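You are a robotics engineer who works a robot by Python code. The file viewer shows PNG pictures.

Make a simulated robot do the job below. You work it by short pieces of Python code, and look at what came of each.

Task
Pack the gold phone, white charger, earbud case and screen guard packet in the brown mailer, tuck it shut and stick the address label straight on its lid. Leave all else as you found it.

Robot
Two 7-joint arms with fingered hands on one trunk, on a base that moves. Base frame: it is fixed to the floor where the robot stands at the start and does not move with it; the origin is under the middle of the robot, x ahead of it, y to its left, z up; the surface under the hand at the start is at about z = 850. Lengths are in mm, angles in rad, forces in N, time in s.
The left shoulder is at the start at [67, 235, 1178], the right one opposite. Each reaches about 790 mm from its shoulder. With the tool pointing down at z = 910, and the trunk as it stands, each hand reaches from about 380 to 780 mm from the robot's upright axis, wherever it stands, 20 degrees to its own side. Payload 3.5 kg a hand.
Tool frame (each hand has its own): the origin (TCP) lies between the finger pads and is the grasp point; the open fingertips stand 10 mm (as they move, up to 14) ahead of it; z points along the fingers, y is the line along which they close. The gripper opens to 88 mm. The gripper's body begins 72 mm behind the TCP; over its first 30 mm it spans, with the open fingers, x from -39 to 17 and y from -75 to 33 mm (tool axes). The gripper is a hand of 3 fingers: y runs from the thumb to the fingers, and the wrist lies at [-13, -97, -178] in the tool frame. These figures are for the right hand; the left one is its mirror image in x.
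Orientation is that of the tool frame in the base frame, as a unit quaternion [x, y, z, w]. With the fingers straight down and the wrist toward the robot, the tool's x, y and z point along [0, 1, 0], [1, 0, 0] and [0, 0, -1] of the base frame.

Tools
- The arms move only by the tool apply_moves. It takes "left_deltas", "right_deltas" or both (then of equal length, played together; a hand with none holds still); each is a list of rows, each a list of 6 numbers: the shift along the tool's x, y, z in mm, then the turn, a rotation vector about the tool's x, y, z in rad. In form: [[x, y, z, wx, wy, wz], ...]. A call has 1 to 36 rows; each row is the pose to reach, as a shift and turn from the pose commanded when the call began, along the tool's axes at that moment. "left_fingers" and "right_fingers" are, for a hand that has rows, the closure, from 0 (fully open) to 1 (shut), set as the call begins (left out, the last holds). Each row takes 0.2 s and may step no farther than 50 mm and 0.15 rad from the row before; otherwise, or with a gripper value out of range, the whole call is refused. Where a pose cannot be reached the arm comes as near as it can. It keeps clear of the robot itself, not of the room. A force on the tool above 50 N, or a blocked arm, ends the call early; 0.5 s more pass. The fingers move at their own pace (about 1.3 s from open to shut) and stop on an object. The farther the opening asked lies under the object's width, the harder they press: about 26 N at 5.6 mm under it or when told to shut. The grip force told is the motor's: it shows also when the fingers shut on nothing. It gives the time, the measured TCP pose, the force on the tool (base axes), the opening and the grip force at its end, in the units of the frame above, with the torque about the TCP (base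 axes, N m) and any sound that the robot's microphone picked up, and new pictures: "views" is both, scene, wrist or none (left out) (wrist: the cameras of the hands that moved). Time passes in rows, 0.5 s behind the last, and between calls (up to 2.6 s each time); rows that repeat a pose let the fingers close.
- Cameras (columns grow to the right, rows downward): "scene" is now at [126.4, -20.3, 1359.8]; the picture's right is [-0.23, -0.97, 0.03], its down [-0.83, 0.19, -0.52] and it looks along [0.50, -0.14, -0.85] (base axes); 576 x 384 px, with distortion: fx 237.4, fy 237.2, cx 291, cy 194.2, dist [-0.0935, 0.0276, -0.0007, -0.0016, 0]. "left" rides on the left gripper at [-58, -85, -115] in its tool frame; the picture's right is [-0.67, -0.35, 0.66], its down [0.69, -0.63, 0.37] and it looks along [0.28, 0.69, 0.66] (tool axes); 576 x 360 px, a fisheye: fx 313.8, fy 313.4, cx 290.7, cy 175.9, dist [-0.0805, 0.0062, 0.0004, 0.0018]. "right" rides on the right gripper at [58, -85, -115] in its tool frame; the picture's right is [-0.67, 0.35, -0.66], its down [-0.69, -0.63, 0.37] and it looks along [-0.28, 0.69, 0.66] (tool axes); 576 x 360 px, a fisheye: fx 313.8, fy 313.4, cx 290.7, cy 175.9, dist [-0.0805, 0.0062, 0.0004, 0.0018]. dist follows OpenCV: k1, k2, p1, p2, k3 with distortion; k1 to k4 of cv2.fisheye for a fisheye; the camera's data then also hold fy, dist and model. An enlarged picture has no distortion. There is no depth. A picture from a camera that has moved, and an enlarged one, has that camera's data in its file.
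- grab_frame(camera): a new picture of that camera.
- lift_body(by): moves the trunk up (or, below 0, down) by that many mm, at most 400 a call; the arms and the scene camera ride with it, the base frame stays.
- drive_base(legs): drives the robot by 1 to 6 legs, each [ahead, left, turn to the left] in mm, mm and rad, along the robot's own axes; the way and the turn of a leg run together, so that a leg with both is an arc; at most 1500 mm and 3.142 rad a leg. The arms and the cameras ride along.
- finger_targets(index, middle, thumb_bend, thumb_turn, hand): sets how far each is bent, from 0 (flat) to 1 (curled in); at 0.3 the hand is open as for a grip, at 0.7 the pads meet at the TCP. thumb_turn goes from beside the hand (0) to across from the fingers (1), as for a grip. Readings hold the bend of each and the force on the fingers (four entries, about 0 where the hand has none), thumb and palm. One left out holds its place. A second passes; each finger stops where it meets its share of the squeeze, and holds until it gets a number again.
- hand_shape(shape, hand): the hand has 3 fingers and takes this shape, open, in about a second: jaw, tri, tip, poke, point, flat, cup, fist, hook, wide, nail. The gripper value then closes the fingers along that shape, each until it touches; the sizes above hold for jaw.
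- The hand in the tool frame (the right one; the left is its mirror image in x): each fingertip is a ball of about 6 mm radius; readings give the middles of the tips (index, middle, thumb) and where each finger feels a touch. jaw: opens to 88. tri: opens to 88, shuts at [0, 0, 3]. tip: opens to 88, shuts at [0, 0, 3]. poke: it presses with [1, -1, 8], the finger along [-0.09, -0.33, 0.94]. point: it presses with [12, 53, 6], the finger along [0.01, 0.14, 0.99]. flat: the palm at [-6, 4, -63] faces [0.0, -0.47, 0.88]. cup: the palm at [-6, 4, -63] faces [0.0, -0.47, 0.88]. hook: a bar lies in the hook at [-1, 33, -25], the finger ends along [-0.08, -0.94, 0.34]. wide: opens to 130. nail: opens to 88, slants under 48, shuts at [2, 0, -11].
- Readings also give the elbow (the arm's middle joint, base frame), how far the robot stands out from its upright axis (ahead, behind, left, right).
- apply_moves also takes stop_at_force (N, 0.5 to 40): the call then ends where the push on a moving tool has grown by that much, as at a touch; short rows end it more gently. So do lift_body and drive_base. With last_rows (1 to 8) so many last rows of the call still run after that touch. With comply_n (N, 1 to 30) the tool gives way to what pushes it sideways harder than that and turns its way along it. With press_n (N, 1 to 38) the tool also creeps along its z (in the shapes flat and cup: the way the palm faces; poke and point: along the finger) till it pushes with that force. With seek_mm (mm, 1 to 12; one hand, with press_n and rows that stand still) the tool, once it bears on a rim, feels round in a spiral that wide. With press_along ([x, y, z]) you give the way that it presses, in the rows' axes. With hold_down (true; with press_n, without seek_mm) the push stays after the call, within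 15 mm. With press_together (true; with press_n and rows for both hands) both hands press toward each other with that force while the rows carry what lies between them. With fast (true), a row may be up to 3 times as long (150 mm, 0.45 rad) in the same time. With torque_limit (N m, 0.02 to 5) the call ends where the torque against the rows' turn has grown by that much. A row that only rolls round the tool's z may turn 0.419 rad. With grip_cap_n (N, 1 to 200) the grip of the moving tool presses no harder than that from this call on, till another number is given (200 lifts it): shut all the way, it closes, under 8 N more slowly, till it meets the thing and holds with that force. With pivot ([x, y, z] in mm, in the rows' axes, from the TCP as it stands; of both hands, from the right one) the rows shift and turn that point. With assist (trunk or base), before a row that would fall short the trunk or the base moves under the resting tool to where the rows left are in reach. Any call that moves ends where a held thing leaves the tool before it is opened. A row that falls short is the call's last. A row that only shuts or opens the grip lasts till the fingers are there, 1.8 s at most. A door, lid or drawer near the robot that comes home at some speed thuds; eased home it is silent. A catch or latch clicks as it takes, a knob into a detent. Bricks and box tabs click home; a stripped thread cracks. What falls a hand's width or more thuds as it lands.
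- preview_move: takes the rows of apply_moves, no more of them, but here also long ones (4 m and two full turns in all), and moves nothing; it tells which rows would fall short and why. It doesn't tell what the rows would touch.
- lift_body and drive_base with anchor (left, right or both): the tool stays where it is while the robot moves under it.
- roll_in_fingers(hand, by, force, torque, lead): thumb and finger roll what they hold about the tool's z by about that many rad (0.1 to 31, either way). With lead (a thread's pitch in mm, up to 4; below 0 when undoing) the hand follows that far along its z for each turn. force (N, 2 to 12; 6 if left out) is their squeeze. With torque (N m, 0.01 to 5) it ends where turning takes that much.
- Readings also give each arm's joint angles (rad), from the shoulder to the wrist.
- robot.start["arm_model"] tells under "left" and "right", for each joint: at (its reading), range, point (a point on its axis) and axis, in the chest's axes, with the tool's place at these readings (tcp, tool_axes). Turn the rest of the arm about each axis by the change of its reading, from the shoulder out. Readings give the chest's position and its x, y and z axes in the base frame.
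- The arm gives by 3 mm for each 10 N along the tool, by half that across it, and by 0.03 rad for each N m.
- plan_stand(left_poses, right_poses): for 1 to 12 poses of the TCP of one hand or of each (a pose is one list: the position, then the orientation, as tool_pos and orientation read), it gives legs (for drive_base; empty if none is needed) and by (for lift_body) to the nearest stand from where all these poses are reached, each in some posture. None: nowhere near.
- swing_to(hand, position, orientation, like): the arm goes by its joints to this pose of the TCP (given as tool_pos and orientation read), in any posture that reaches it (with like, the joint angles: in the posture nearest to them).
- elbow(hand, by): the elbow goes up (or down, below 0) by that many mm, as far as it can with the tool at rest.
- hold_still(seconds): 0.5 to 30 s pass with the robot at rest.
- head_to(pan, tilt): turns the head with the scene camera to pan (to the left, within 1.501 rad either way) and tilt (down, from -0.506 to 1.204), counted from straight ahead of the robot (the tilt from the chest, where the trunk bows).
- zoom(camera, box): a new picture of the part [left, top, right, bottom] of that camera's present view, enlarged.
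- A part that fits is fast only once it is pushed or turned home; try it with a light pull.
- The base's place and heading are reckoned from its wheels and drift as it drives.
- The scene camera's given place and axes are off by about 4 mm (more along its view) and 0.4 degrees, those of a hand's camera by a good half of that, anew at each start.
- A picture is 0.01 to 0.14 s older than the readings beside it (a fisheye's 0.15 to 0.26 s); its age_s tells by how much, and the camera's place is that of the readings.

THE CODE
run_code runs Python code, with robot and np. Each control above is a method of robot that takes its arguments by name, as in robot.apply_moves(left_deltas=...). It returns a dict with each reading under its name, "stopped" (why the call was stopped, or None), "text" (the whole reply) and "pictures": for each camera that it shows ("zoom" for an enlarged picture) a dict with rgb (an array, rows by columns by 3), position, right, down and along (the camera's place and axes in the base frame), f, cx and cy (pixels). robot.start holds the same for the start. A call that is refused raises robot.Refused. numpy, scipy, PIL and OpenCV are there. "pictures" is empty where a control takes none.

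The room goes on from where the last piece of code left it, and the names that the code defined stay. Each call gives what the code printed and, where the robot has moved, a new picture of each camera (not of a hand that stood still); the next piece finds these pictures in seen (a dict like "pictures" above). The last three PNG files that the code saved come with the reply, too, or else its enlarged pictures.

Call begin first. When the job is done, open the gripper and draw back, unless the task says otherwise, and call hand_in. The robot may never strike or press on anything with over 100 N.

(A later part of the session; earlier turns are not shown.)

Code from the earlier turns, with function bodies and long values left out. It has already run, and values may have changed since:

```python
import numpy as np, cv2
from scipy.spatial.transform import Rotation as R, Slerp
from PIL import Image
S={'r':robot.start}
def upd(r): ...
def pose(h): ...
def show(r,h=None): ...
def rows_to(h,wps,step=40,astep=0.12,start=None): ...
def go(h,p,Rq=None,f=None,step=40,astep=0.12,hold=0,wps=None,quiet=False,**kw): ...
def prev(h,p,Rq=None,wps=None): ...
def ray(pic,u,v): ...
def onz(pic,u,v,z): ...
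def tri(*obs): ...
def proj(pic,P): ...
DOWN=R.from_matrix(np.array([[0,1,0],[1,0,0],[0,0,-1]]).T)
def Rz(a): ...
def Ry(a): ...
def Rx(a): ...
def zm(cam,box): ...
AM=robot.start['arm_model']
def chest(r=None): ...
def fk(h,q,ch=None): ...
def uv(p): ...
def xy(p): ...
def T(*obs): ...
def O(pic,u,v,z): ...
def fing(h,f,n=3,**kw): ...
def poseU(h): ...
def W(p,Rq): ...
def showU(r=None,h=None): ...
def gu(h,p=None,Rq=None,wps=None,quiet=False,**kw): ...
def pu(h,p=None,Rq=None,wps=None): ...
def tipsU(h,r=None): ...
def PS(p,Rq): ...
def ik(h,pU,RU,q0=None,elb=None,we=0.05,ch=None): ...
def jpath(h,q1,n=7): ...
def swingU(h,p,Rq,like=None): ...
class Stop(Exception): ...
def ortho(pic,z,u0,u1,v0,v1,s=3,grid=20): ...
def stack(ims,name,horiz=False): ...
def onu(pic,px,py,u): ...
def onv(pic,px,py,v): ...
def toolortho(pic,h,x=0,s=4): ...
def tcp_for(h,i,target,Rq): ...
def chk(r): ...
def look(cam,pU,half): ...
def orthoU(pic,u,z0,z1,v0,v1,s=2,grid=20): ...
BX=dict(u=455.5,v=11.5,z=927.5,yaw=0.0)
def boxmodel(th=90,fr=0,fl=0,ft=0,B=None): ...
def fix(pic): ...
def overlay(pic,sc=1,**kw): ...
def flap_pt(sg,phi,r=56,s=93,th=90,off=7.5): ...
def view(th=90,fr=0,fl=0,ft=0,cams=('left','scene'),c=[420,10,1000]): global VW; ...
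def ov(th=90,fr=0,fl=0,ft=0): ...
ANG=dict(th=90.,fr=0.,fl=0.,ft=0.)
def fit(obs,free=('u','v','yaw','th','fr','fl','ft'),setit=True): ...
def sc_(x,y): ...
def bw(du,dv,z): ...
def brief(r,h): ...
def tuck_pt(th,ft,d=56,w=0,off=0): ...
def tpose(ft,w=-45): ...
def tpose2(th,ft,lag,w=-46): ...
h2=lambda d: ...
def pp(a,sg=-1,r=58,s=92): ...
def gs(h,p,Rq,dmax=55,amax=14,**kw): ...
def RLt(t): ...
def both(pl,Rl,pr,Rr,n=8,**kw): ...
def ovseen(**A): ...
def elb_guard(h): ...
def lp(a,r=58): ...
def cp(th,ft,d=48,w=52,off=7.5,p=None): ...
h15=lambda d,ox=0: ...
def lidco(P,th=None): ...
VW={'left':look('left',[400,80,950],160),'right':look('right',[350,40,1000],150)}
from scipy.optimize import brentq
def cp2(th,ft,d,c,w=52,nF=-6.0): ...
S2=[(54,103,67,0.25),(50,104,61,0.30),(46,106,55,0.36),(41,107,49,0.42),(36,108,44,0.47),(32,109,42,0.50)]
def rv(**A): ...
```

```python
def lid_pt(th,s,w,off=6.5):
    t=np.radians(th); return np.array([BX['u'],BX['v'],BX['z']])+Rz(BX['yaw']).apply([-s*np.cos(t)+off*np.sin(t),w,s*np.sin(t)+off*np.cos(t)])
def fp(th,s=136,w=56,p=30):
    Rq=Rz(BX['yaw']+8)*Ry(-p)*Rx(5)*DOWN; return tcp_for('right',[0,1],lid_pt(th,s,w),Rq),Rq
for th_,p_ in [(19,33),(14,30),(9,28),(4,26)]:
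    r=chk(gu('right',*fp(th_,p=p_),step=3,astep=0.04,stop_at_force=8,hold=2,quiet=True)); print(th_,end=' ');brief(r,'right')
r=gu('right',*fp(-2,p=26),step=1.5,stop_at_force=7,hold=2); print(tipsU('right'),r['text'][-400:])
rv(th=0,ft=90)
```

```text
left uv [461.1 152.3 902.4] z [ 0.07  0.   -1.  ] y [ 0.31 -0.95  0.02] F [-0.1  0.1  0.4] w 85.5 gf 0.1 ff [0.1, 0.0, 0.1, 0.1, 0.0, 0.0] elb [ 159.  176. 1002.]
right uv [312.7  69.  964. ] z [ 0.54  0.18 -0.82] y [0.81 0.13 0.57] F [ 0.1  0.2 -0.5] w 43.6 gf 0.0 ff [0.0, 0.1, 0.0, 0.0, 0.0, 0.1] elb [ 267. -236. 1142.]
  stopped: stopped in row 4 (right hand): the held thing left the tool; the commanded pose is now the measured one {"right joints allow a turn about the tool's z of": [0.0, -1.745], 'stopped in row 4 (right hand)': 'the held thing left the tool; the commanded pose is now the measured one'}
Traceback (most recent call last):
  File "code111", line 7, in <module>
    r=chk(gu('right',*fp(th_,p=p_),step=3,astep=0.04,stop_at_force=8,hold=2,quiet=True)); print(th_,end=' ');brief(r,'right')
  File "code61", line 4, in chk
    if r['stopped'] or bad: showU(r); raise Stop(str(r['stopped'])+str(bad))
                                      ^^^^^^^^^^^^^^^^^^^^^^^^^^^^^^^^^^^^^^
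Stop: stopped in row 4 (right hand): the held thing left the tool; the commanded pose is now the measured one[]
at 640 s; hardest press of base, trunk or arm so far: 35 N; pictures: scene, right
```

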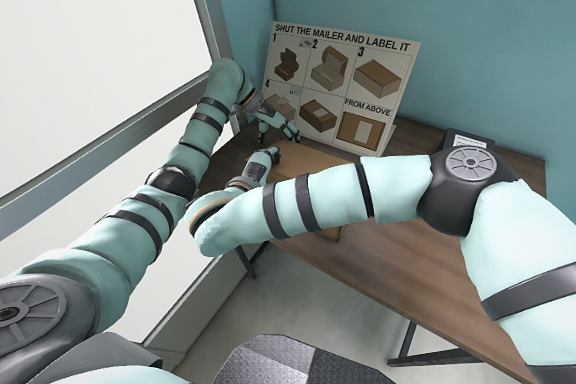

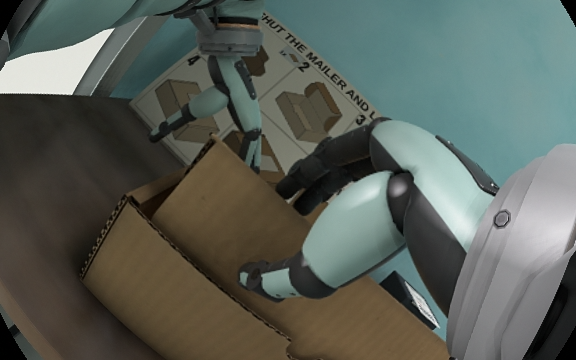

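```python
for th_,p_ in [(19,32),(14,30),(9,28),(4,26)]:
    r=chk(gu('right',*fp(th_,p=p_),step=3,astep=0.04,stop_at_force=8,hold=2,quiet=True)); print(th_,end=' ');brief(r,'right')
r=gu('right',*fp(-2,p=26),step=1.5,stop_at_force=7,hold=2); print(tipsU('right'))
rv(th=0,ft=90)
```

```text
19 [303.  66. 967.] F [1.  0.1 1. ] ff [0.7, 0.8, 0.0, 0.0, 0.0, 0.1] [[5.0, 25.3, 7.3], [-9.4, 25.4, 7.3], None] 
left uv [460.9 152.4 902.4] z [ 0.07  0.   -1.  ] y [ 0.31 -0.95  0.02] F [ 0.2 -0.   0.8] w 85.5 gf 0.1 ff [0.2, 0.0, 0.1, 0.1, 0.1, 0.1] elb [ 159.  176. 1002.]
right uv [302.3  66.7 965.8] z [ 0.51  0.17 -0.84] y [0.83 0.14 0.53] F [ 1.4 -0.8  1.6] w 43.2 gf 0.0 ff [1.0, 0.8, 0.0, 0.0, 0.0, 0.0] elb [ 265. -249. 1076.]
  stopped: None {'right_touch': [[5.9, 23.3, 6.7], [-10.2, 23.7, 6.8], None], 'right hand out of reach, approached as far as the arm can': 'row 2 (row 2: the arm would meet the other arm; short by 4.0 mm and 0.017 rad)', "right joints allow a turn about the tool's z of": [0.0, -1.745]}
Traceback (most recent call last):
  File "code112", line 3, in <module>
    r=chk(gu('right',*fp(th_,p=p_),step=3,astep=0.04,stop_at_force=8,hold=2,quiet=True)); print(th_,end=' ');brief(r,'right')
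  File "code61", line 4, in chk
    if r['stopped'] or bad: showU(r); raise Stop(str(r['stopped'])+str(bad))
                                      ^^^^^^^^^^^^^^^^^^^^^^^^^^^^^^^^^^^^^^
Stop: None['right hand out of reach, approached as far as the arm can']
at 643 s; hardest press of base, trunk or arm so far: 35 N; pictures: scene, right
```

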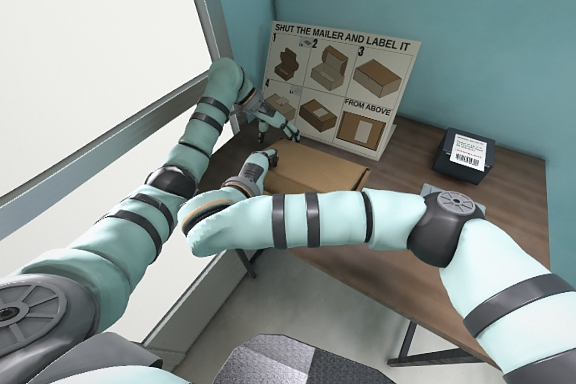

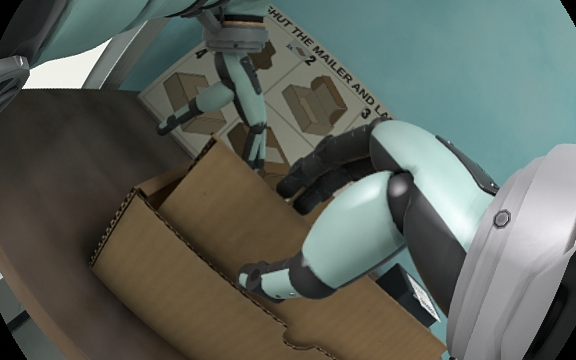

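```python
r=chk(gu('right',wps=[fp(21.5,w=45,p=28),fp(22,w=5,p=18)],step=6,astep=0.05,stop_at_force=4))
for th_ in (15,10,5):
    r=chk(gu('right',*fp(th_,w=5,p=16),step=3,astep=0.04,stop_at_force=8,hold=2,quiet=True)); print(th_,end=' ');brief(r,'right')
r=gu('right',*fp(-2,w=5,p=16),step=1.5,stop_at_force=7,hold=2); print(tipsU('right'))
rv(th=0,ft=90)
```

```text
right uv [304.8  15.7 978.3] z [ 0.29  0.14 -0.95] y [0.94 0.16 0.31] F [-0.4  0.7 -0.1] w 43.5 gf 0.0 ff [0.1, 0.0, 0.0, 0.0, 0.0, 0.1] elb [ 305. -286. 1102.]
  stopped: None {"right joints allow a turn about the tool's z of": [0.0, -3.491]}
15 [300.  17. 964.] F [ 0.5 -0.5  1.3] ff [0.0, 1.6, 0.1, 0.1, 0.1, 0.0] [None, [-12.7, 27.6, 9.8], None] 
10 [295.  15. 955.] F [0.  0.8 1.2] ff [0.1, 1.3, 0.0, 0.0, 0.0, 0.0] [None, [-13.1, 26.9, 9.6], None] 
5 [295.  17. 942.] F [-0.  0.  1.] ff [0.0, 0.4, 0.0, 0.0, 0.0, 0.0] [None, [-13.3, 28.1, 9.1], None] 
right uv [291.9  16.7 929.2] z [ 0.26  0.12 -0.96] y [0.95 0.16 0.28] F [1.2 0.3 2.2] w 43.6 gf 0.1 ff [0.0, 2.7, 0.0, 0.0, 0.0, 0.1] elb [ 294. -284. 1074.]
  stopped: stopped in row 13 (right hand): the force on the tool changed by as much as was asked; the commanded pose now lies on the row's line, as far along as the tool got {'right_touch': [None, [-12.0, 28.7, 9.9], None], "right joints allow a turn about the tool's z of": [0.175, -3.491], 'stopped in row 13 (right hand)': "the force on the tool changed by as much as was asked; the commanded pose now lies on the row's line, as far along as the tool got"}
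[[318.6  26.1 933.4]
 [320.2  13.  932.8]
 [265.1  12.9 918.5]]
at 653 s; hardest press of base, trunk or arm so far: 35 N; pictures: scene, right, a.png
```

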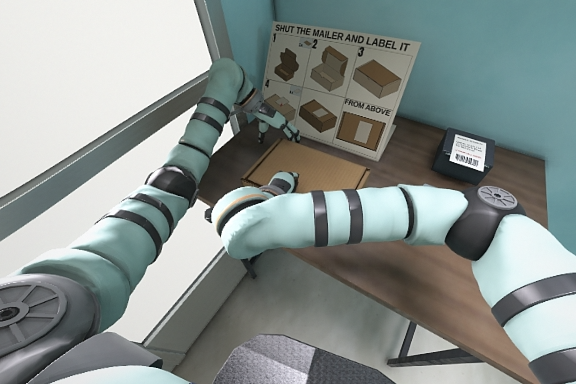

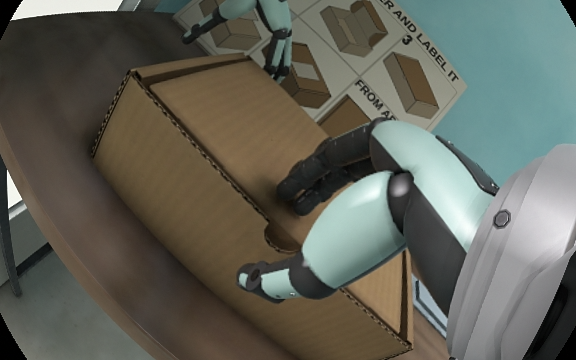

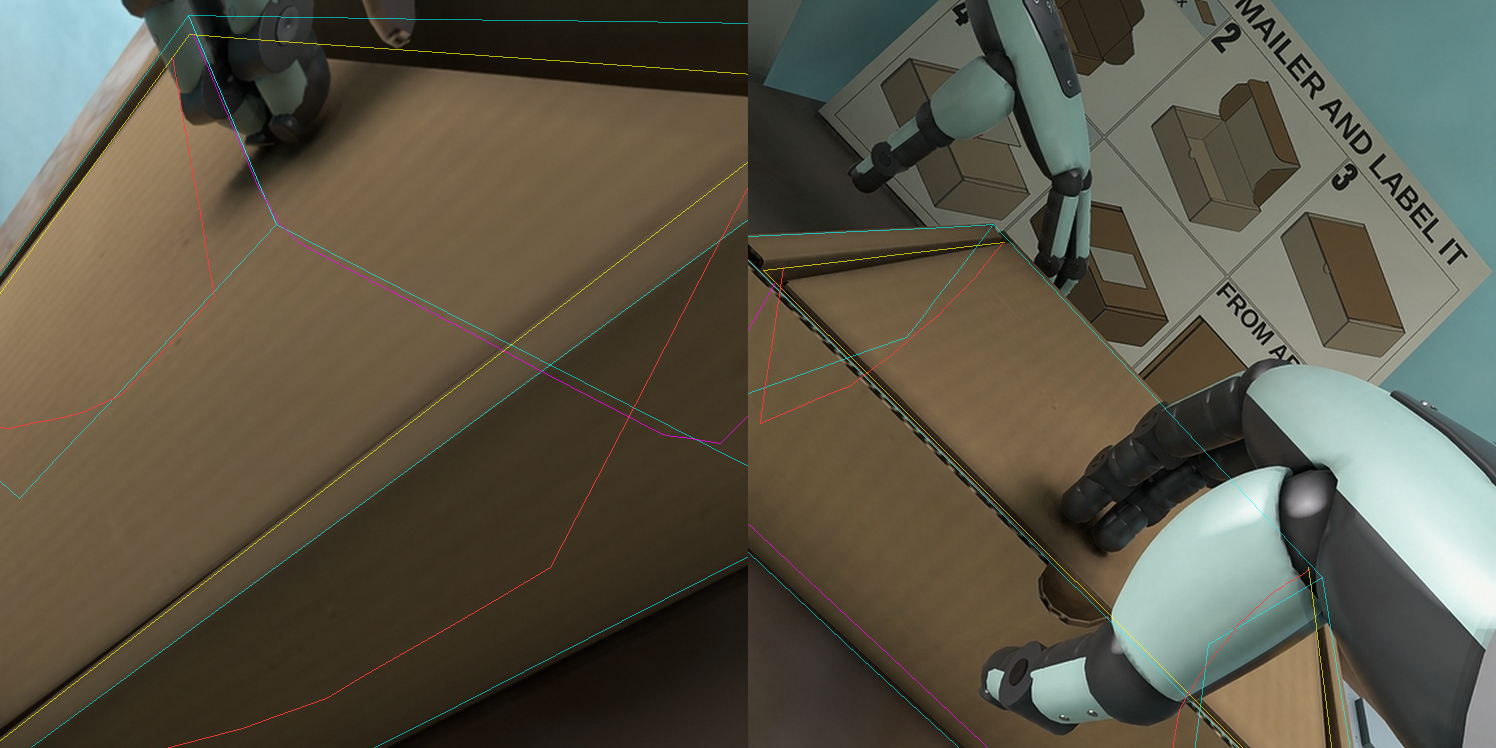

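```python
p,Rq=poseU('right')
r=chk(gu('right',p+[0,0,45],Rq,step=6))
p,Rq=poseU('left')
chk(gu('left',wps=[(p+[8,0,0],Rq),(p+[8,10,70],Rq)],step=8,stop_at_force=3))
gs('left',[380,190,1000],Rz(-65)*DOWN,step=15,stop_at_force=4)
gs('right',[330,-140,1000],Rz(35)*DOWN,f=0.0)
gs('right',[380,-270,965],Rz(65)*Rx(0)*DOWN)
r=upd(robot.hold_still(seconds=3))
ANG.update(th=0,ft=90,fr=90,fl=90)
VW={'scene':zm('scene',[230,120,390,260]),'right':look('right',[375,10,920],100),'left':look('left',[375,30,920],130)}
Image.fromarray(VW['scene']['rgb']).resize((1152,768),Image.LANCZOS).save('a.png'); stack([Image.fromarray(VW[k]['rgb']).resize((864,864),Image.LANCZOS) for k in ('left','right')],'b.png',True)
```

```text
right uv [290.7  16.6 972.4] z [ 0.26  0.13 -0.96] y [0.95 0.16 0.28] F [-0.  -0.2  0.7] w 43.4 gf 0.1 ff [0.1, 0.0, 0.1, 0.0, 0.0, 0.1] elb [ 299. -281. 1121.]
  stopped: None {"right joints allow a turn about the tool's z of": [0.0, -3.491]}
left uv [469.4 162.5 971.7] z [ 0.07  0.   -1.  ] y [ 0.31 -0.95  0.02] F [ 0.5 -0.3  0.1] w 85.5 gf 0.0 ff [0.0, 0.0, 0.0, 0.1, 0.1, 0.0] elb [ 179.  184. 1048.]
  stopped: None {"left joints allow a turn about the tool's z of": [0.349, -2.618]}
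left uv [379.3 189.5 999.2] z [ 0.    0.01 -1.  ] y [ 0.43 -0.91 -0.01] F [ 0.3 -0.7 -0.2] w 85.5 gf 0.1 ff [0.1, 0.1, 0.1, 0.0, 0.1, 0.1] elb [ 102.  247. 1033.]
  stopped: None {"left joints allow a turn about the tool's z of": [0.524, -2.443]}
right uv [ 328.5 -140.4  999.4] z [-0.    0.01 -1.  ] y [0.82 0.58 0.  ] F [0.4 0.  0.7] w 81.1 gf 0.1 ff [0.0, 0.0, 0.0, 0.0, 0.0, 0.1] elb [ 345. -468. 1094.]
  stopped: None {"right joints allow a turn about the tool's z of": [1.571, -2.269]}
right uv [ 381.8 -271.2  965.7] z [-0.    0.01 -1.  ] y [0.42 0.91 0.01] F [-0.3 -0.4  0.5] w 81.1 gf 0.0 ff [0.0, 0.1, 0.0, 0.1, 0.0, 0.0] elb [ 271. -612. 1018.]
  stopped: None {"right joints allow a turn about the tool's z of": [1.396, -1.571]}
at 677 s; hardest press of base, trunk or arm so far: 35 N; pictures: scene, right, left, a.png, b.png
```

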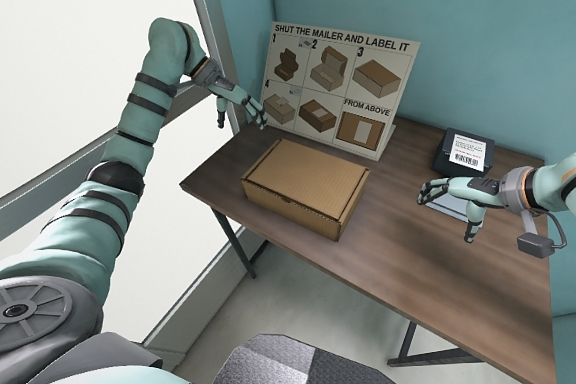

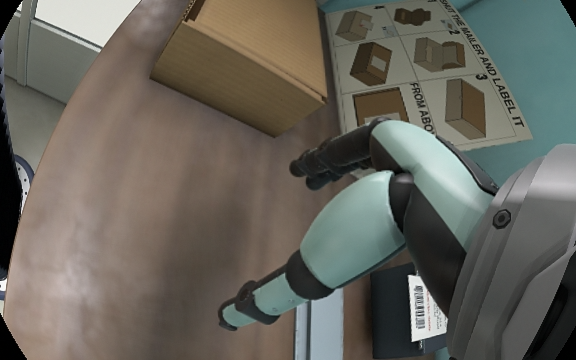

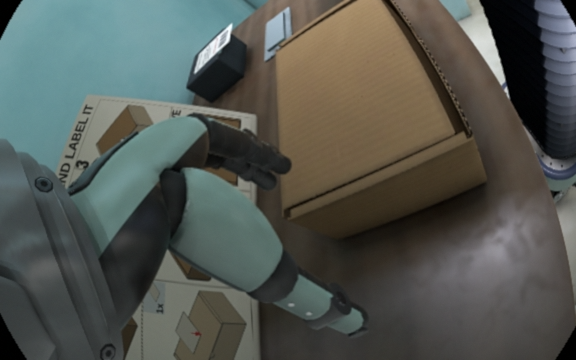

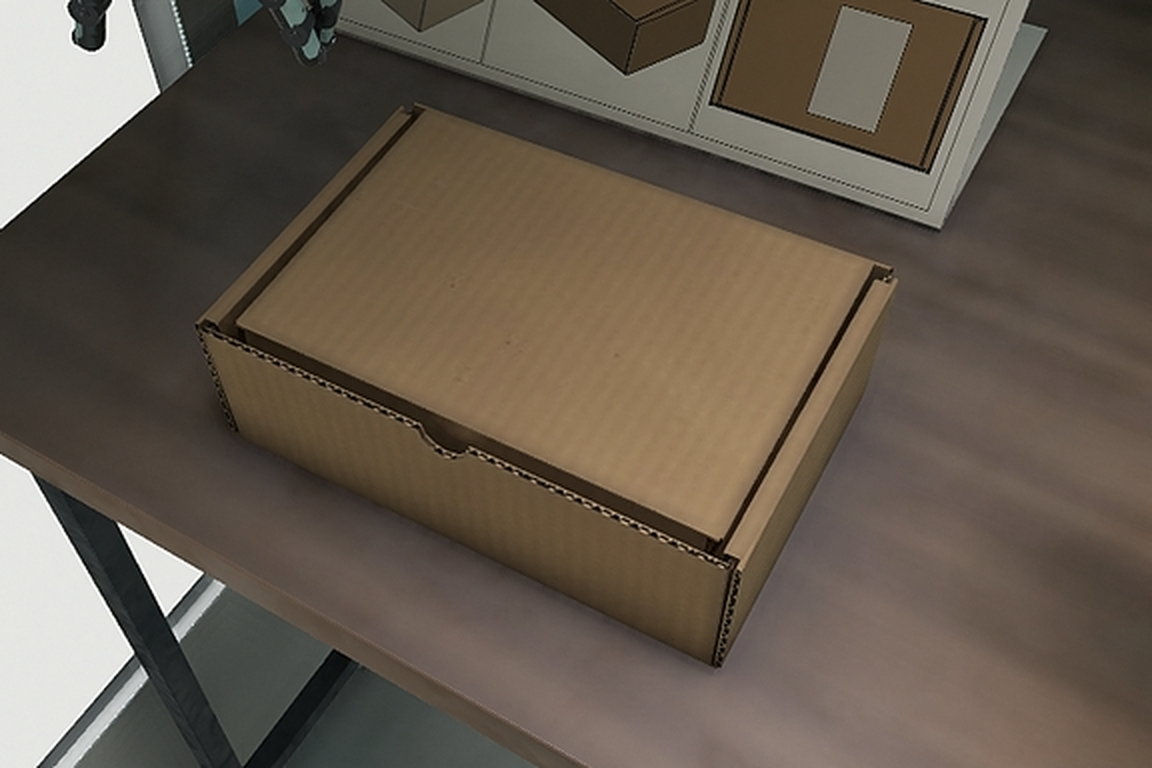

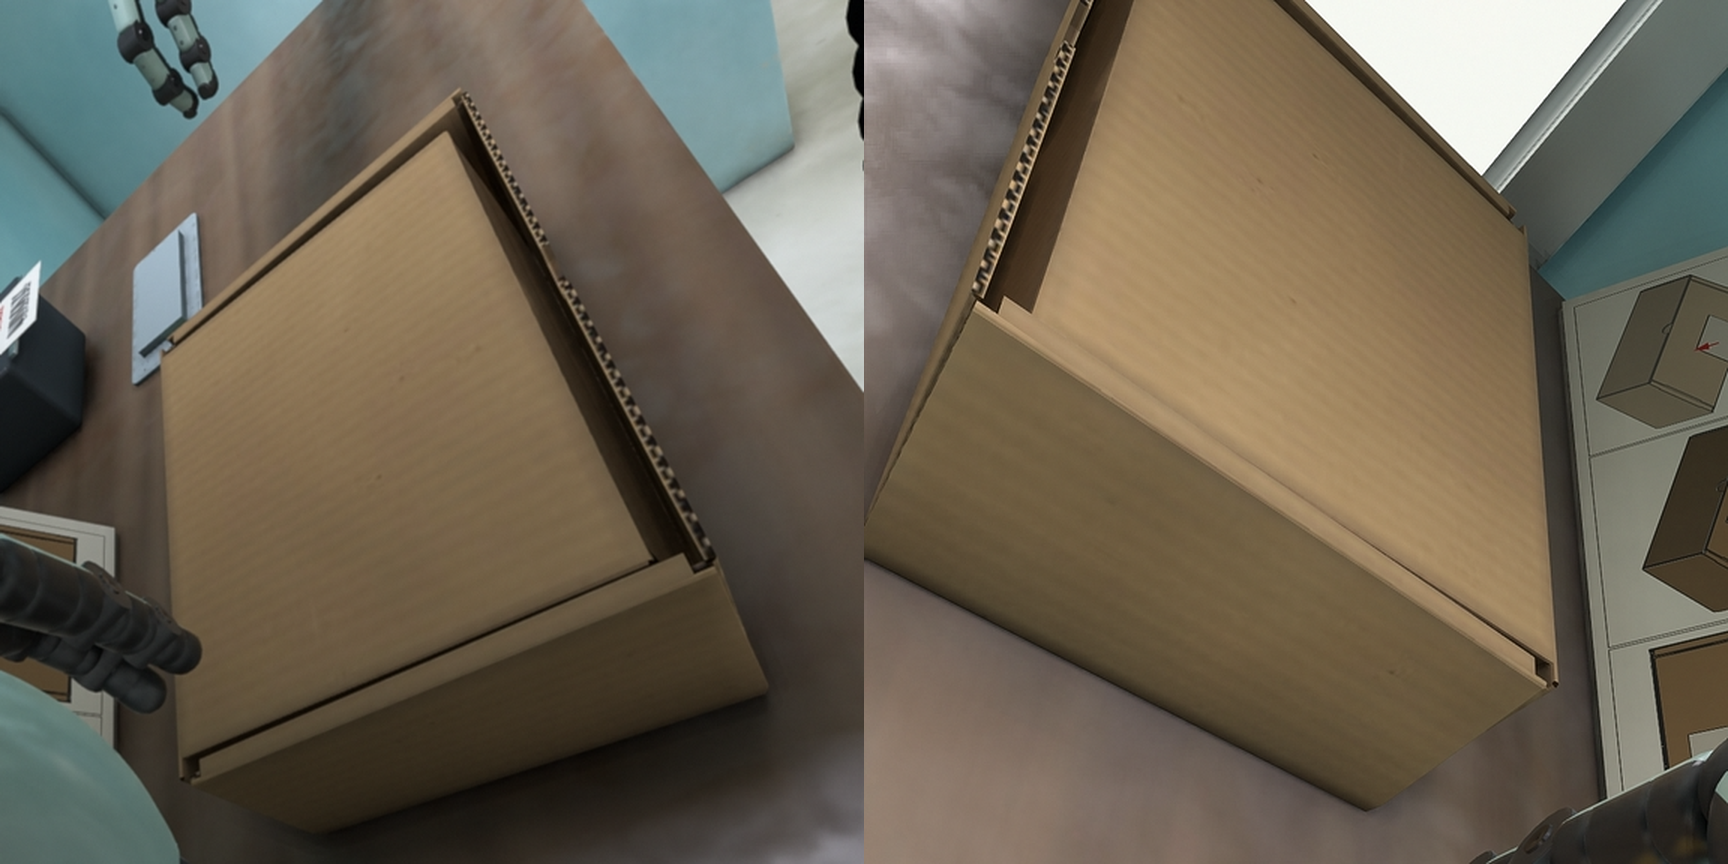

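```python
gs('right',[480,-330,985],Rz(10)*DOWN)
La=look('right',[645,-300,922],75)
gs('right',[470,-330,935],Rz(5)*Ry(-38)*DOWN,stop_at_force=4)
Lb=look('right',[625,-300,915],85)
Ls=look('scene',[645,-300,922],32)
for n,p in (('a',La),('b',Lb),('c',Ls)): Image.fromarray(p['rgb']).resize((int(p['rgb'].shape[1]*1.5),int(p['rgb'].shape[0]*1.5)),Image.LANCZOS).save(n+'.png')
```

```text
right uv [ 479.2 -329.6  985. ] z [ 0.  0. -1.] y [0.99 0.17 0.  ] F [-0.   0.3 -0.7] w 81.1 gf 0.1 ff [0.0, 0.0, 0.1, 0.0, 0.0, 0.0] elb [ 288. -617. 1063.]
  stopped: None {"right joints allow a turn about the tool's z of": [0.873, -2.269]}
right uv [ 471.1 -329.4  934.7] z [ 0.61  0.05 -0.79] y [0.79 0.07 0.61] F [-0.9 -0.1  0. ] w 81.1 gf 0.1 ff [0.0, 0.0, 0.1, 0.0, 0.0, 0.0] elb [ 225. -638.  980.]
  stopped: None {"right joints allow a turn about the tool's z of": [1.571, -1.396]}
at 689 s; hardest press of base, trunk or arm so far: 35 N; pictures: scene, right, a.png, b.png, c.png
```

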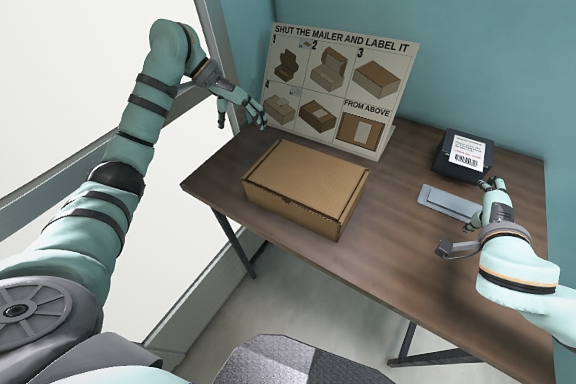

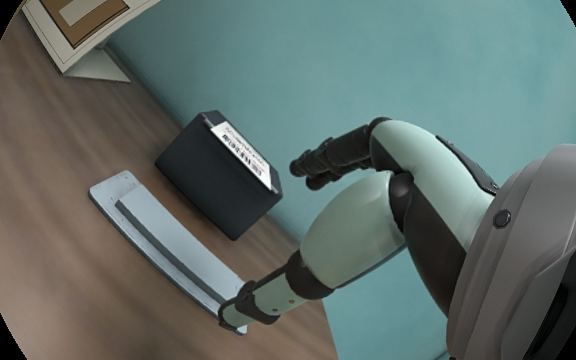

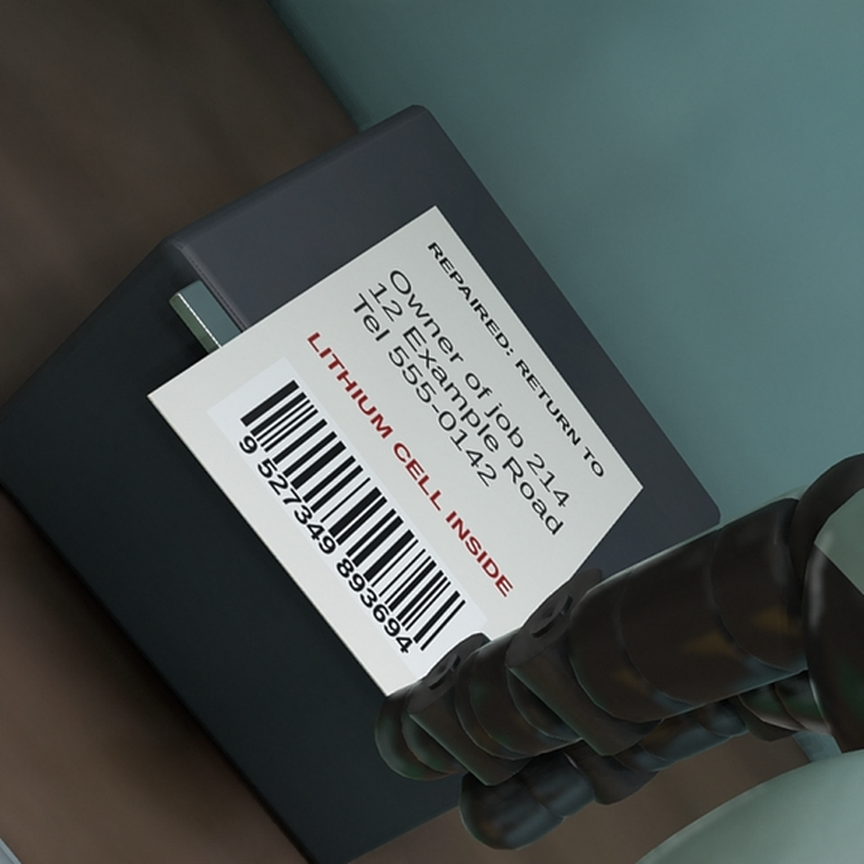

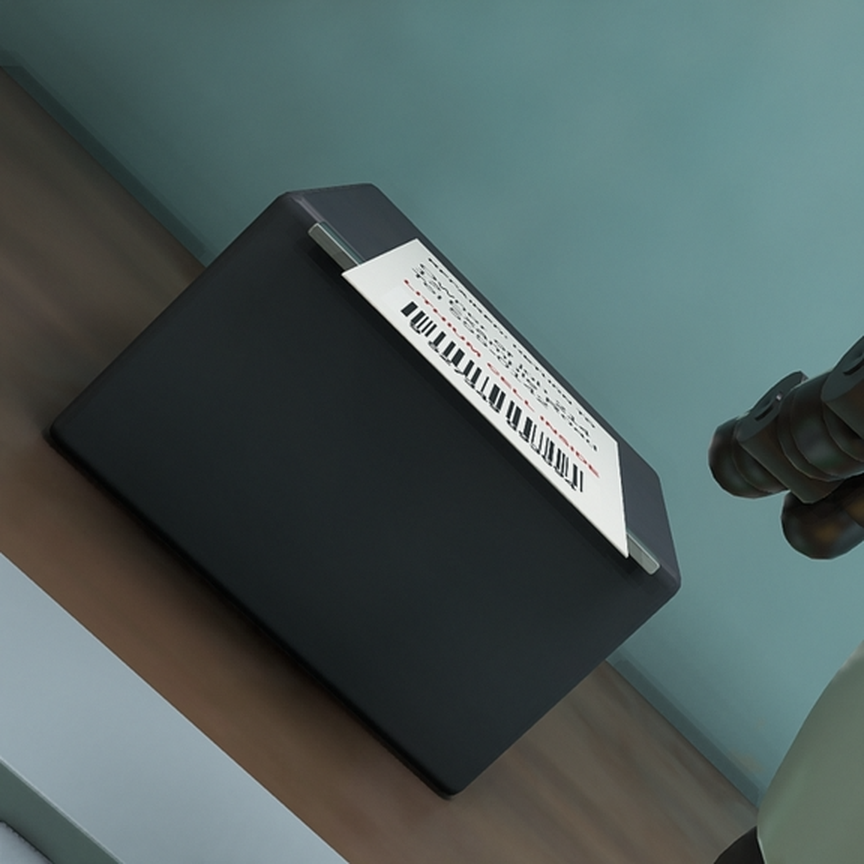

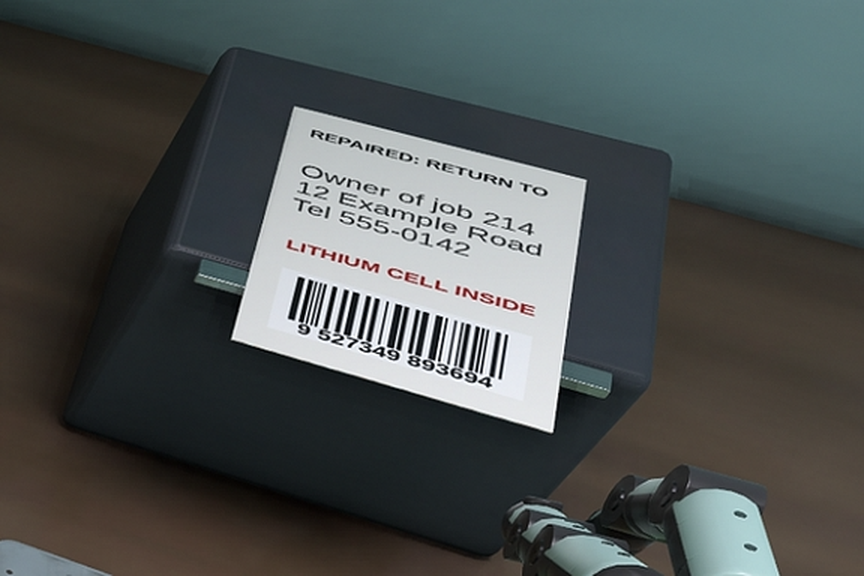

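```python
def q15(x,y): return ((x-0.25)/1.5,(y-0.25)/1.5)
for n,a,b,c in [('FL',(148,396),(342,273),(231,340)),('BL',(436,206),(418,238),(294,106)),('BR',(643,487),(617,441),(587,179)),('FR',(387,696),(627,558),(553,433)),('barL',(170,298),(308,232),(195,274))]:
    print(n,T((La,*q15(*a)),(Lb,*q15(*b))),T((La,*q15(*a)),(Lb,*q15(*b)),(fix(Ls),*q15(*c))))
stack([ortho(La,923,570,750,-380,-220,4,10),ortho(fix(Ls),923,570,750,-380,-220,4,10)],'a.png',True)
def frame(z,y):
    z=np.array(z,float);z/=np.linalg.norm(z);y=np.array(y,float);y-=z*(y@z);y/=np.linalg.norm(y);return R.from_matrix(np.stack([np.cross(y,z),y,z],1))
def best_ik(h,p,Rq,n=12):
    lim=np.array(AM[h]['range']);out=[]
    rng=np.random.default_rng(0)
    for i in range(n):
        q0=np.array([0.8,0.8,-0.5,1.5,rng.uniform(-2.5,2.5),rng.uniform(-2.5,2.5),rng.uniform(-2.8,2.8)])
        s=ik(h,p,Rq,q0=q0,elb=[250,-620,1080] if h=='right' else [100,250,1080],we=0.02)
        if s[1]<2 and s[2]<0.02 and not any(np.abs(s[0]-o[0]).max()<0.3 for o in out): out.append(s)
    return out
for nm,Rq in [('palm up',frame([1,0,0],[0,0,-1])),('palm up,yaw30',frame([0.87,0.5,0],[0,0,-1])),('palm up, from right',frame([0.2,1,0],[0,0,-1])),('thumb down p40',frame([0.77,0,-0.64],[0,0,1]))]:
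    print(nm)
    for s in best_ik('right',[603,-300,923],Rq): print('   ',s)
```

```text
FL (array([ 586. , -261. ,  928.1]), [0.9, 0.9]) (array([ 583.8, -261.6,  928.7]), [1.0, 1.3, 1.0])
BL (array([ 696.1, -258.2,  928.8]), [0.8, 0.8]) (array([ 694.5, -258.9,  929.6]), [0.3, 1.4, 1.1])
BR (array([ 698.1, -331.4,  929. ]), [0.9, 0.9]) (array([ 696.4, -332.6,  929.9]), [0.5, 2.3, 2.8])
FR (array([ 585.7, -328.4,  928.9]), [5.1, 5.1]) (array([ 582.5, -330.9,  930.7]), [8.1, 2.6, 6.1])
barL (array([ 610.3, -248.7,  924.7]), [0.6, 0.6]) (array([ 609.9, -249.1,  925.1]), [0.3, 1.0, 0.8])
palm up
    (array([ 1.138,  0.865, -1.07 ,  1.717,  0.796, -1.543, -1.267]), 0.0, 0.0, array([ 313., -551., 1043.]), array([ 425., -287., 1020.]))
    (array([ 1.96 ,  0.793, -2.248,  1.711, -2.812,  1.061,  1.925]), 0.2, 0.001, array([ 338., -466., 1227.]), array([ 426., -287., 1020.]))
    (array([ 0.896,  0.67 , -0.68 ,  1.706,  2.812,  1.647,  0.612]), 0.0, 0.0, array([ 282., -531.,  968.]), array([ 425., -287., 1020.]))
palm up,yaw30
    (array([ 1.008,  1.071, -0.969,  1.752,  0.862, -0.873, -2.042]), 0.0, 0.0, array([ 282., -614., 1053.]), array([ 442., -378., 1020.]))
    (array([ 1.086,  1.108, -1.087,  1.755, -2.737,  0.822,  0.745]), 0.0, 0.0, array([ 288., -614., 1072.]), array([ 443., -378., 1020.]))
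    (array([ 0.715, -0.114,  0.433,  1.736,  2.812,  1.634, -0.993]), 0.1, 0.001, array([ 191., -365.,  882.]), array([ 443., -378., 1020.]))
    (array([ 2.048,  0.905, -2.516,  1.741,  2.812,  0.524,  2.47 ]), 0.4, 0.003, array([ 325., -500., 1252.]), array([ 443., -378., 1019.]))
    (array([ 0.809, -0.265,  0.635,  1.741,  0.554, -1.66 ,  2.952]), 0.1, 0.0, array([ 188., -320.,  899.]), array([ 443., -378., 1020.]))
palm up, from right
    (array([ 1.267,  1.084, -1.295,  1.153, -0.862,  0.939, -1.581]), 0.0, 0.0, array([ 307., -592., 1100.]), array([ 556., -472., 1020.]))
    (array([ 1.114,  1.027, -0.979,  1.147,  2.523, -1.056,  2.227]), 0.0, 0.0, array([ 299., -593., 1066.]), array([ 556., -472., 1020.]))
    (array([ 1.043,  0.132,  0.814,  1.143,  2.812,  2.323, -2.227]), 0.1, 0.0, array([ 284., -402.,  956.]), array([ 556., -472., 1020.]))
    (array([ 1.044,  0.981, -0.818,  1.144, -1.354,  1.132, -1.452]), 0.0, 0.0, array([ 295., -590., 1048.]), array([ 556., -472., 1020.]))
thumb down p40
    (array([ 1.117,  0.93 , -1.264,  1.752,  2.323,  1.542, -1.774]), 0.0, 0.0, array([ 304., -570., 1043.]), array([ 404., -313.,  962.]))
    (array([ 1.101,  0.925, -1.242,  1.751,  0.076, -1.535,  2.255]), 0.0, 0.0, array([ 303., -570., 1039.]), array([ 404., -313.,  962.]))
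at 689 s; hardest press of base, trunk or arm so far: 35 N; pictures: a.png
```

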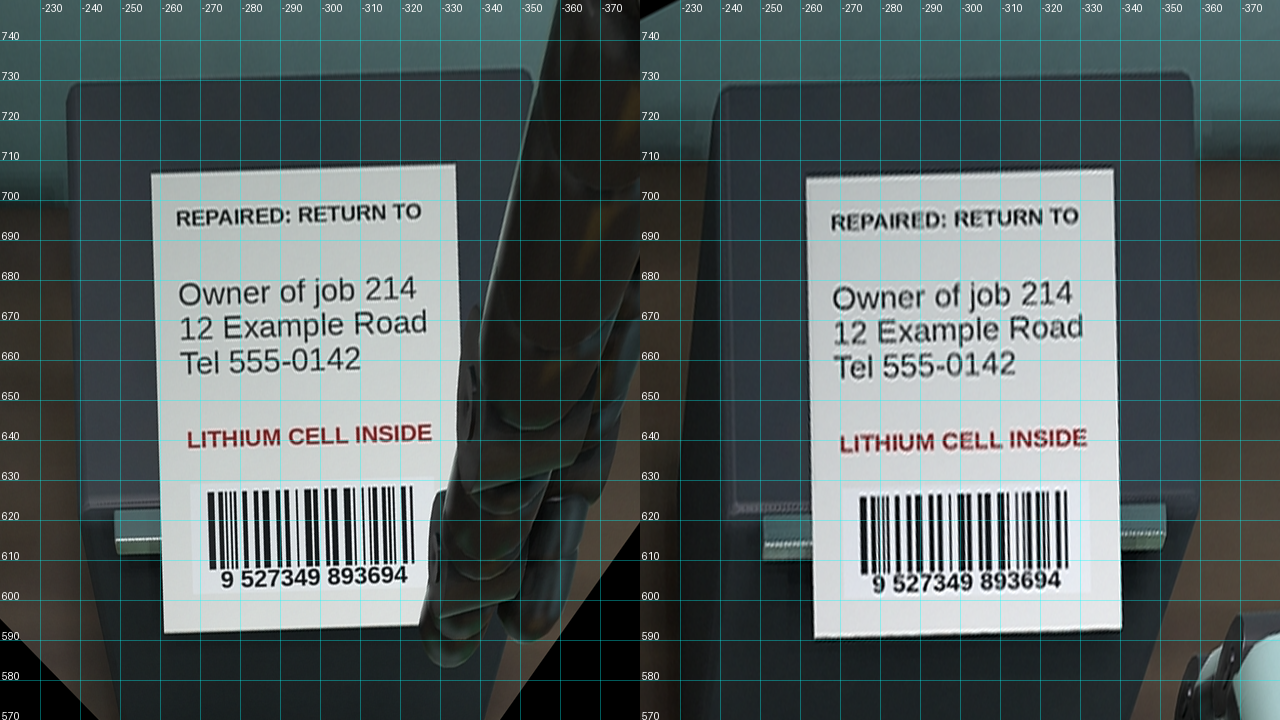

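```python
gs('right',[480,-340,1010],DOWN)
ax=np.array([1,0,-1])/np.sqrt(2); wr=np.array([480,-340,1010.])+DOWN.apply([-13,-137,-137])
def rollpose(a):
    Rq=R.from_rotvec(-ax*np.radians(a))*DOWN; return wr-Rq.apply([-13,-137,-137]),Rq
print(S['r']['right_joint angles'],[rollpose(a)[0].round(0) for a in (0,90,180)])
pu('right',wps=[rollpose(a) for a in range(30,181,30)])
```

```text
raised elbow [ 225. -638.  980.] -> [ 262. -642. 1056.]
right uv [ 478.9 -339.8 1010.4] z [-0. -0. -1.] y [ 1.  0. -0.] F [-0.2 -0.3 -0.3] w 81.2 gf 0.1 ff [0.0, 0.0, 0.1, 0.1, 0.0, 0.0] elb [ 294. -623. 1149.]
  stopped: None {"right joints allow a turn about the tool's z of": [1.571, -2.269]}
[1.351, 1.246, -0.918, 2.073, 1.648, -1.885, 1.92] [array([ 480., -340., 1010.]), array([ 471., -353., 1001.]), array([ 480., -366., 1010.])]
every row is in reach
right fingertips at the last pose, as now bent (base frame): [[547.0, -270.0, 962.0], [544.0, -256.0, 960.0], [544.0, -265.0, 1060.0]]
at 696 s; hardest press of base, trunk or arm so far: 35 N; pictures: scene, right
```

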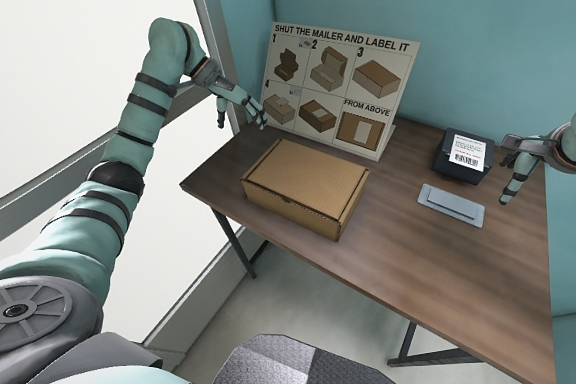

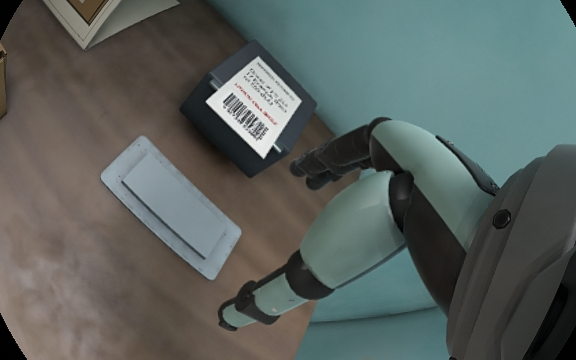

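```python
for a in range(30,181,30):
    elb_guard('right'); r=chk(gu('right',*rollpose(a),f=0.68,quiet=True))
showU(r,'right'); print(r['right_joint angles'],r['right_fingertips'])
PU=frame([1,0,0],[0,0,-1])
RPk=Rz(1.6)*Ry(4)*PU
RPl=Rz(BX['yaw'])*Ry(16)*PU
pu('right',wps=[([540,-297,935],RPk),([597,-297,928],RPk),([500,-297,990],RPk),([380,-150,1000],RPl),([336,14,1000],RPl),([336,14,955],RPl),([300,14,955],RPl)])
for yw in (20,35):
    A=Rz(yw)*Ry(4)*PU; Bq=Ry(16)*Rz(yw)*PU
    pu('right',wps=[([540,-330,935],A),([597,-297,928],A),([500,-297,990],A),([380,-150,1000],Bq),([336,14,1000],Bq),([336,14,955],Bq),([300,14,955],Bq)])
```

```text
right uv [ 479.4 -367.  1008.6] z [1. 0. 0.] y [ 0.  0. -1.] F [-0.3 -1.2  0.5] w 28.1 gf 0.0 ff [0.1, 0.0, 0.0, 0.1, 0.1, 0.0] elb [ 278. -640. 1146.]
  stopped: None {"right joints allow a turn about the tool's z of": [2.793, -1.92]}
[1.333, 1.318, -1.211, 2.395, 1.15, -1.833, -0.871] [[4.6, 20.0, 3.3], [-9.2, 19.5, 3.7], [0.7, -21.0, 3.3]]
every row is in reach
right fingertips at the last pose, as now bent (base frame): [[292.0, 67.0, 936.0], [289.0, 81.0, 936.0], [302.0, 75.0, 976.0]]
every row is in reach
right fingertips at the last pose, as now bent (base frame): [[293.0, 69.0, 936.0], [286.0, 81.0, 937.0], [301.0, 75.0, 976.0]]
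every row is in reach
right fingertips at the last pose, as now bent (base frame): [[293.0, 70.0, 935.0], [284.0, 80.0, 938.0], [301.0, 76.0, 976.0]]
at 707 s; hardest press of base, trunk or arm so far: 35 N; pictures: scene, right
```

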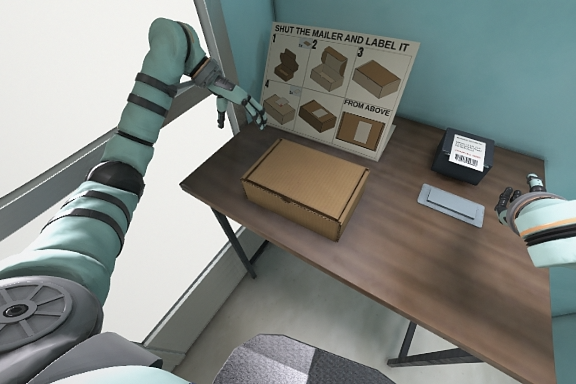

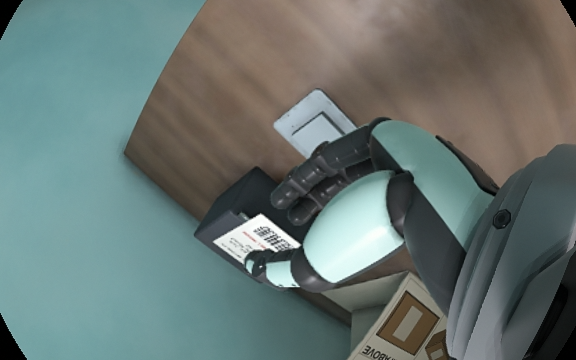

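```python
RPk=Rz(1.6)*Ry(3)*PU
gs('right',[520,-310,960],RPk,stop_at_force=4)
r=gs('right',[565,-297,930],RPk,step=8,stop_at_force=3,hold=2); print(tipsU('right'))
Lc=look('right',[610,-297,926],110); Ls=look('scene',[600,-297,922],45)
stack([Image.fromarray(Lc['rgb']).resize((864,864),Image.LANCZOS),Image.fromarray(Ls['rgb']).resize((864,576),Image.LANCZOS)],'a.png',True)
```

```text
right uv [ 520.2 -312.6  958.7] z [ 1.    0.03 -0.05] y [-0.05 -0.01 -1.  ] F [-0.2 -0.1 -0.4] w 28.1 gf 0.1 ff [0.1, 0.0, 0.0, 0.0, 0.0, 0.0] elb [ 310. -590. 1108.]
  stopped: None {"right joints allow a turn about the tool's z of": [2.793, -2.094]}
right uv [ 565.7 -297.4  930.1] z [ 1.    0.03 -0.05] y [-0.05  0.   -1.  ] F [ 0.5 -0.6 -0.3] w 28.1 gf 0.0 ff [0.0, 0.1, 0.0, 0.1, 0.0, 0.0] elb [ 322. -565. 1090.]
  stopped: None {'left_mean force': [0.1, -0.03, 0.43], 'right_mean force': [-0.01, 0.06, 0.05], "right joints allow a turn about the tool's z of": [2.967, -2.443]}
[[ 568.1 -301.9  909.9]
 [ 568.1 -288.1  910.5]
 [ 570.1 -298.1  950.9]]
at 714 s; hardest press of base, trunk or arm so far: 35 N; pictures: scene, right, a.png
```

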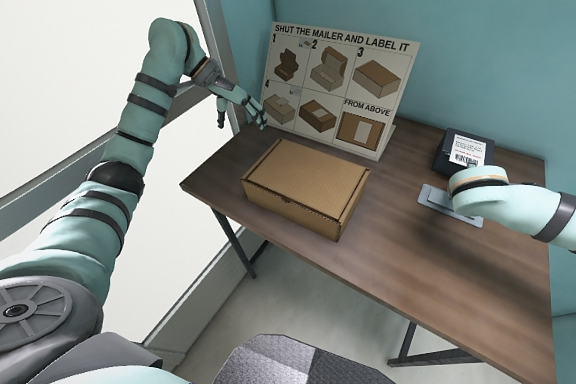

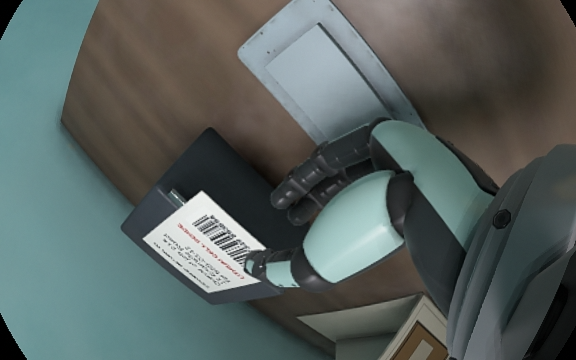

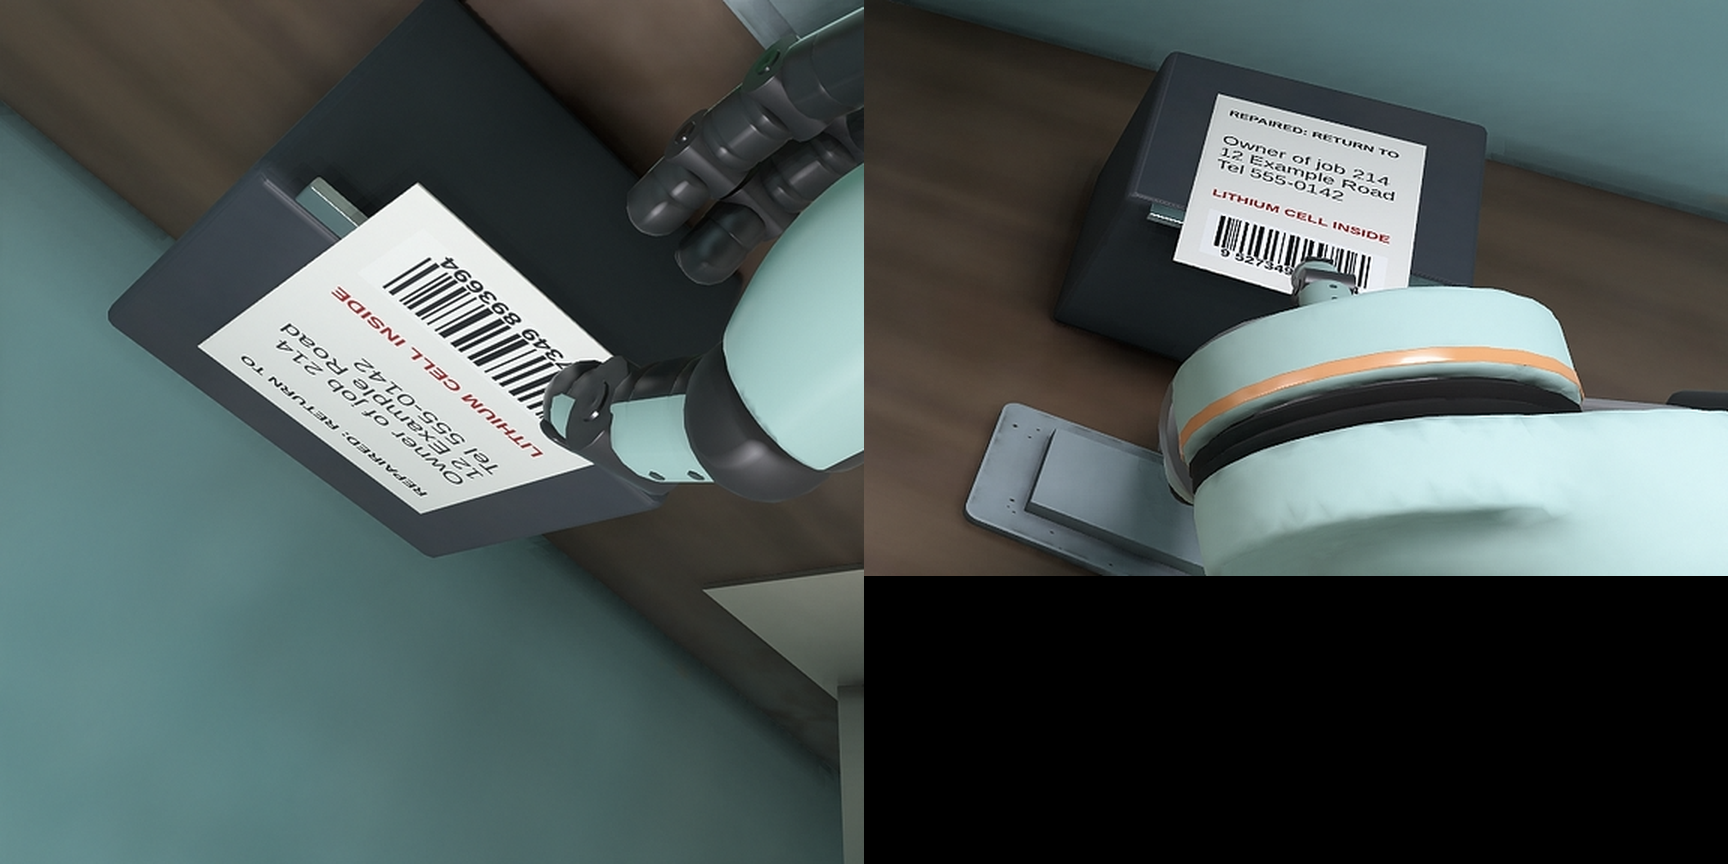

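```python
print('FR',T((Lb,*q15(627,558)),(Lc,*q15(418,183))))
print('BR',T((La,*q15(643,487)),(Lb,*q15(617,441)),(Lc,*q15(198,346))))
print('BL',T((La,*q15(436,206)),(Lb,*q15(418,238)),(Lc,*q15(420,513))))
for z in (922,925,928): print(z,O(Lc,*q15(418,183),z),O(Lc,*q15(198,346),z),O(Lc,*q15(420,513),z),'|',O(La,*q15(148,396),z),O(La,*q15(643,487),z),O(La,*q15(436,206),z))
print('bar',O(Lc,*q15(316,178),923),'base',O(Lc,*q15(640,170),850),O(Lb,*q15(450,797),850),O(Lb,*q15(52,437),850))
```

```text
FR (array([ 589.1, -334.8,  927.5]), [0.7, 0.7])
BR (array([ 698.2, -331.7,  928.3]), [0.8, 1.3, 1.4])
BL (array([ 698.1, -258.4,  927.5]), [0.4, 1.6, 1.5])
922 [ 596.  -334.1  922. ] [ 710.7 -330.7  922. ] [ 708.5 -254.7  922. ] | [ 593.2 -261.   922. ] [ 711.  -334.1  922. ] [ 708.6 -257.7  922. ]
925 [ 591.9 -334.9  925. ] [ 703.1 -331.6  925. ] [ 701.  -257.9  925. ] | [ 589.7 -261.4  925. ] [ 705.5 -333.3  925. ] [ 703.1 -258.3  925. ]
928 [ 587.7 -335.6  928. ] [ 695.5 -332.4  928. ] [ 693.5 -261.   928. ] | [ 586.1 -261.9  928. ] [ 700.  -332.5  928. ] [ 697.6 -258.8  928. ]
bar [ 614.9 -346.1  923. ] base [ 623.1 -284.5  850. ] [ 637.  -356.9  850. ] [ 633.5 -238.4  850. ]
at 714 s; hardest press of base, trunk or arm so far: 35 N; pictures: none, as the robot has not moved
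```

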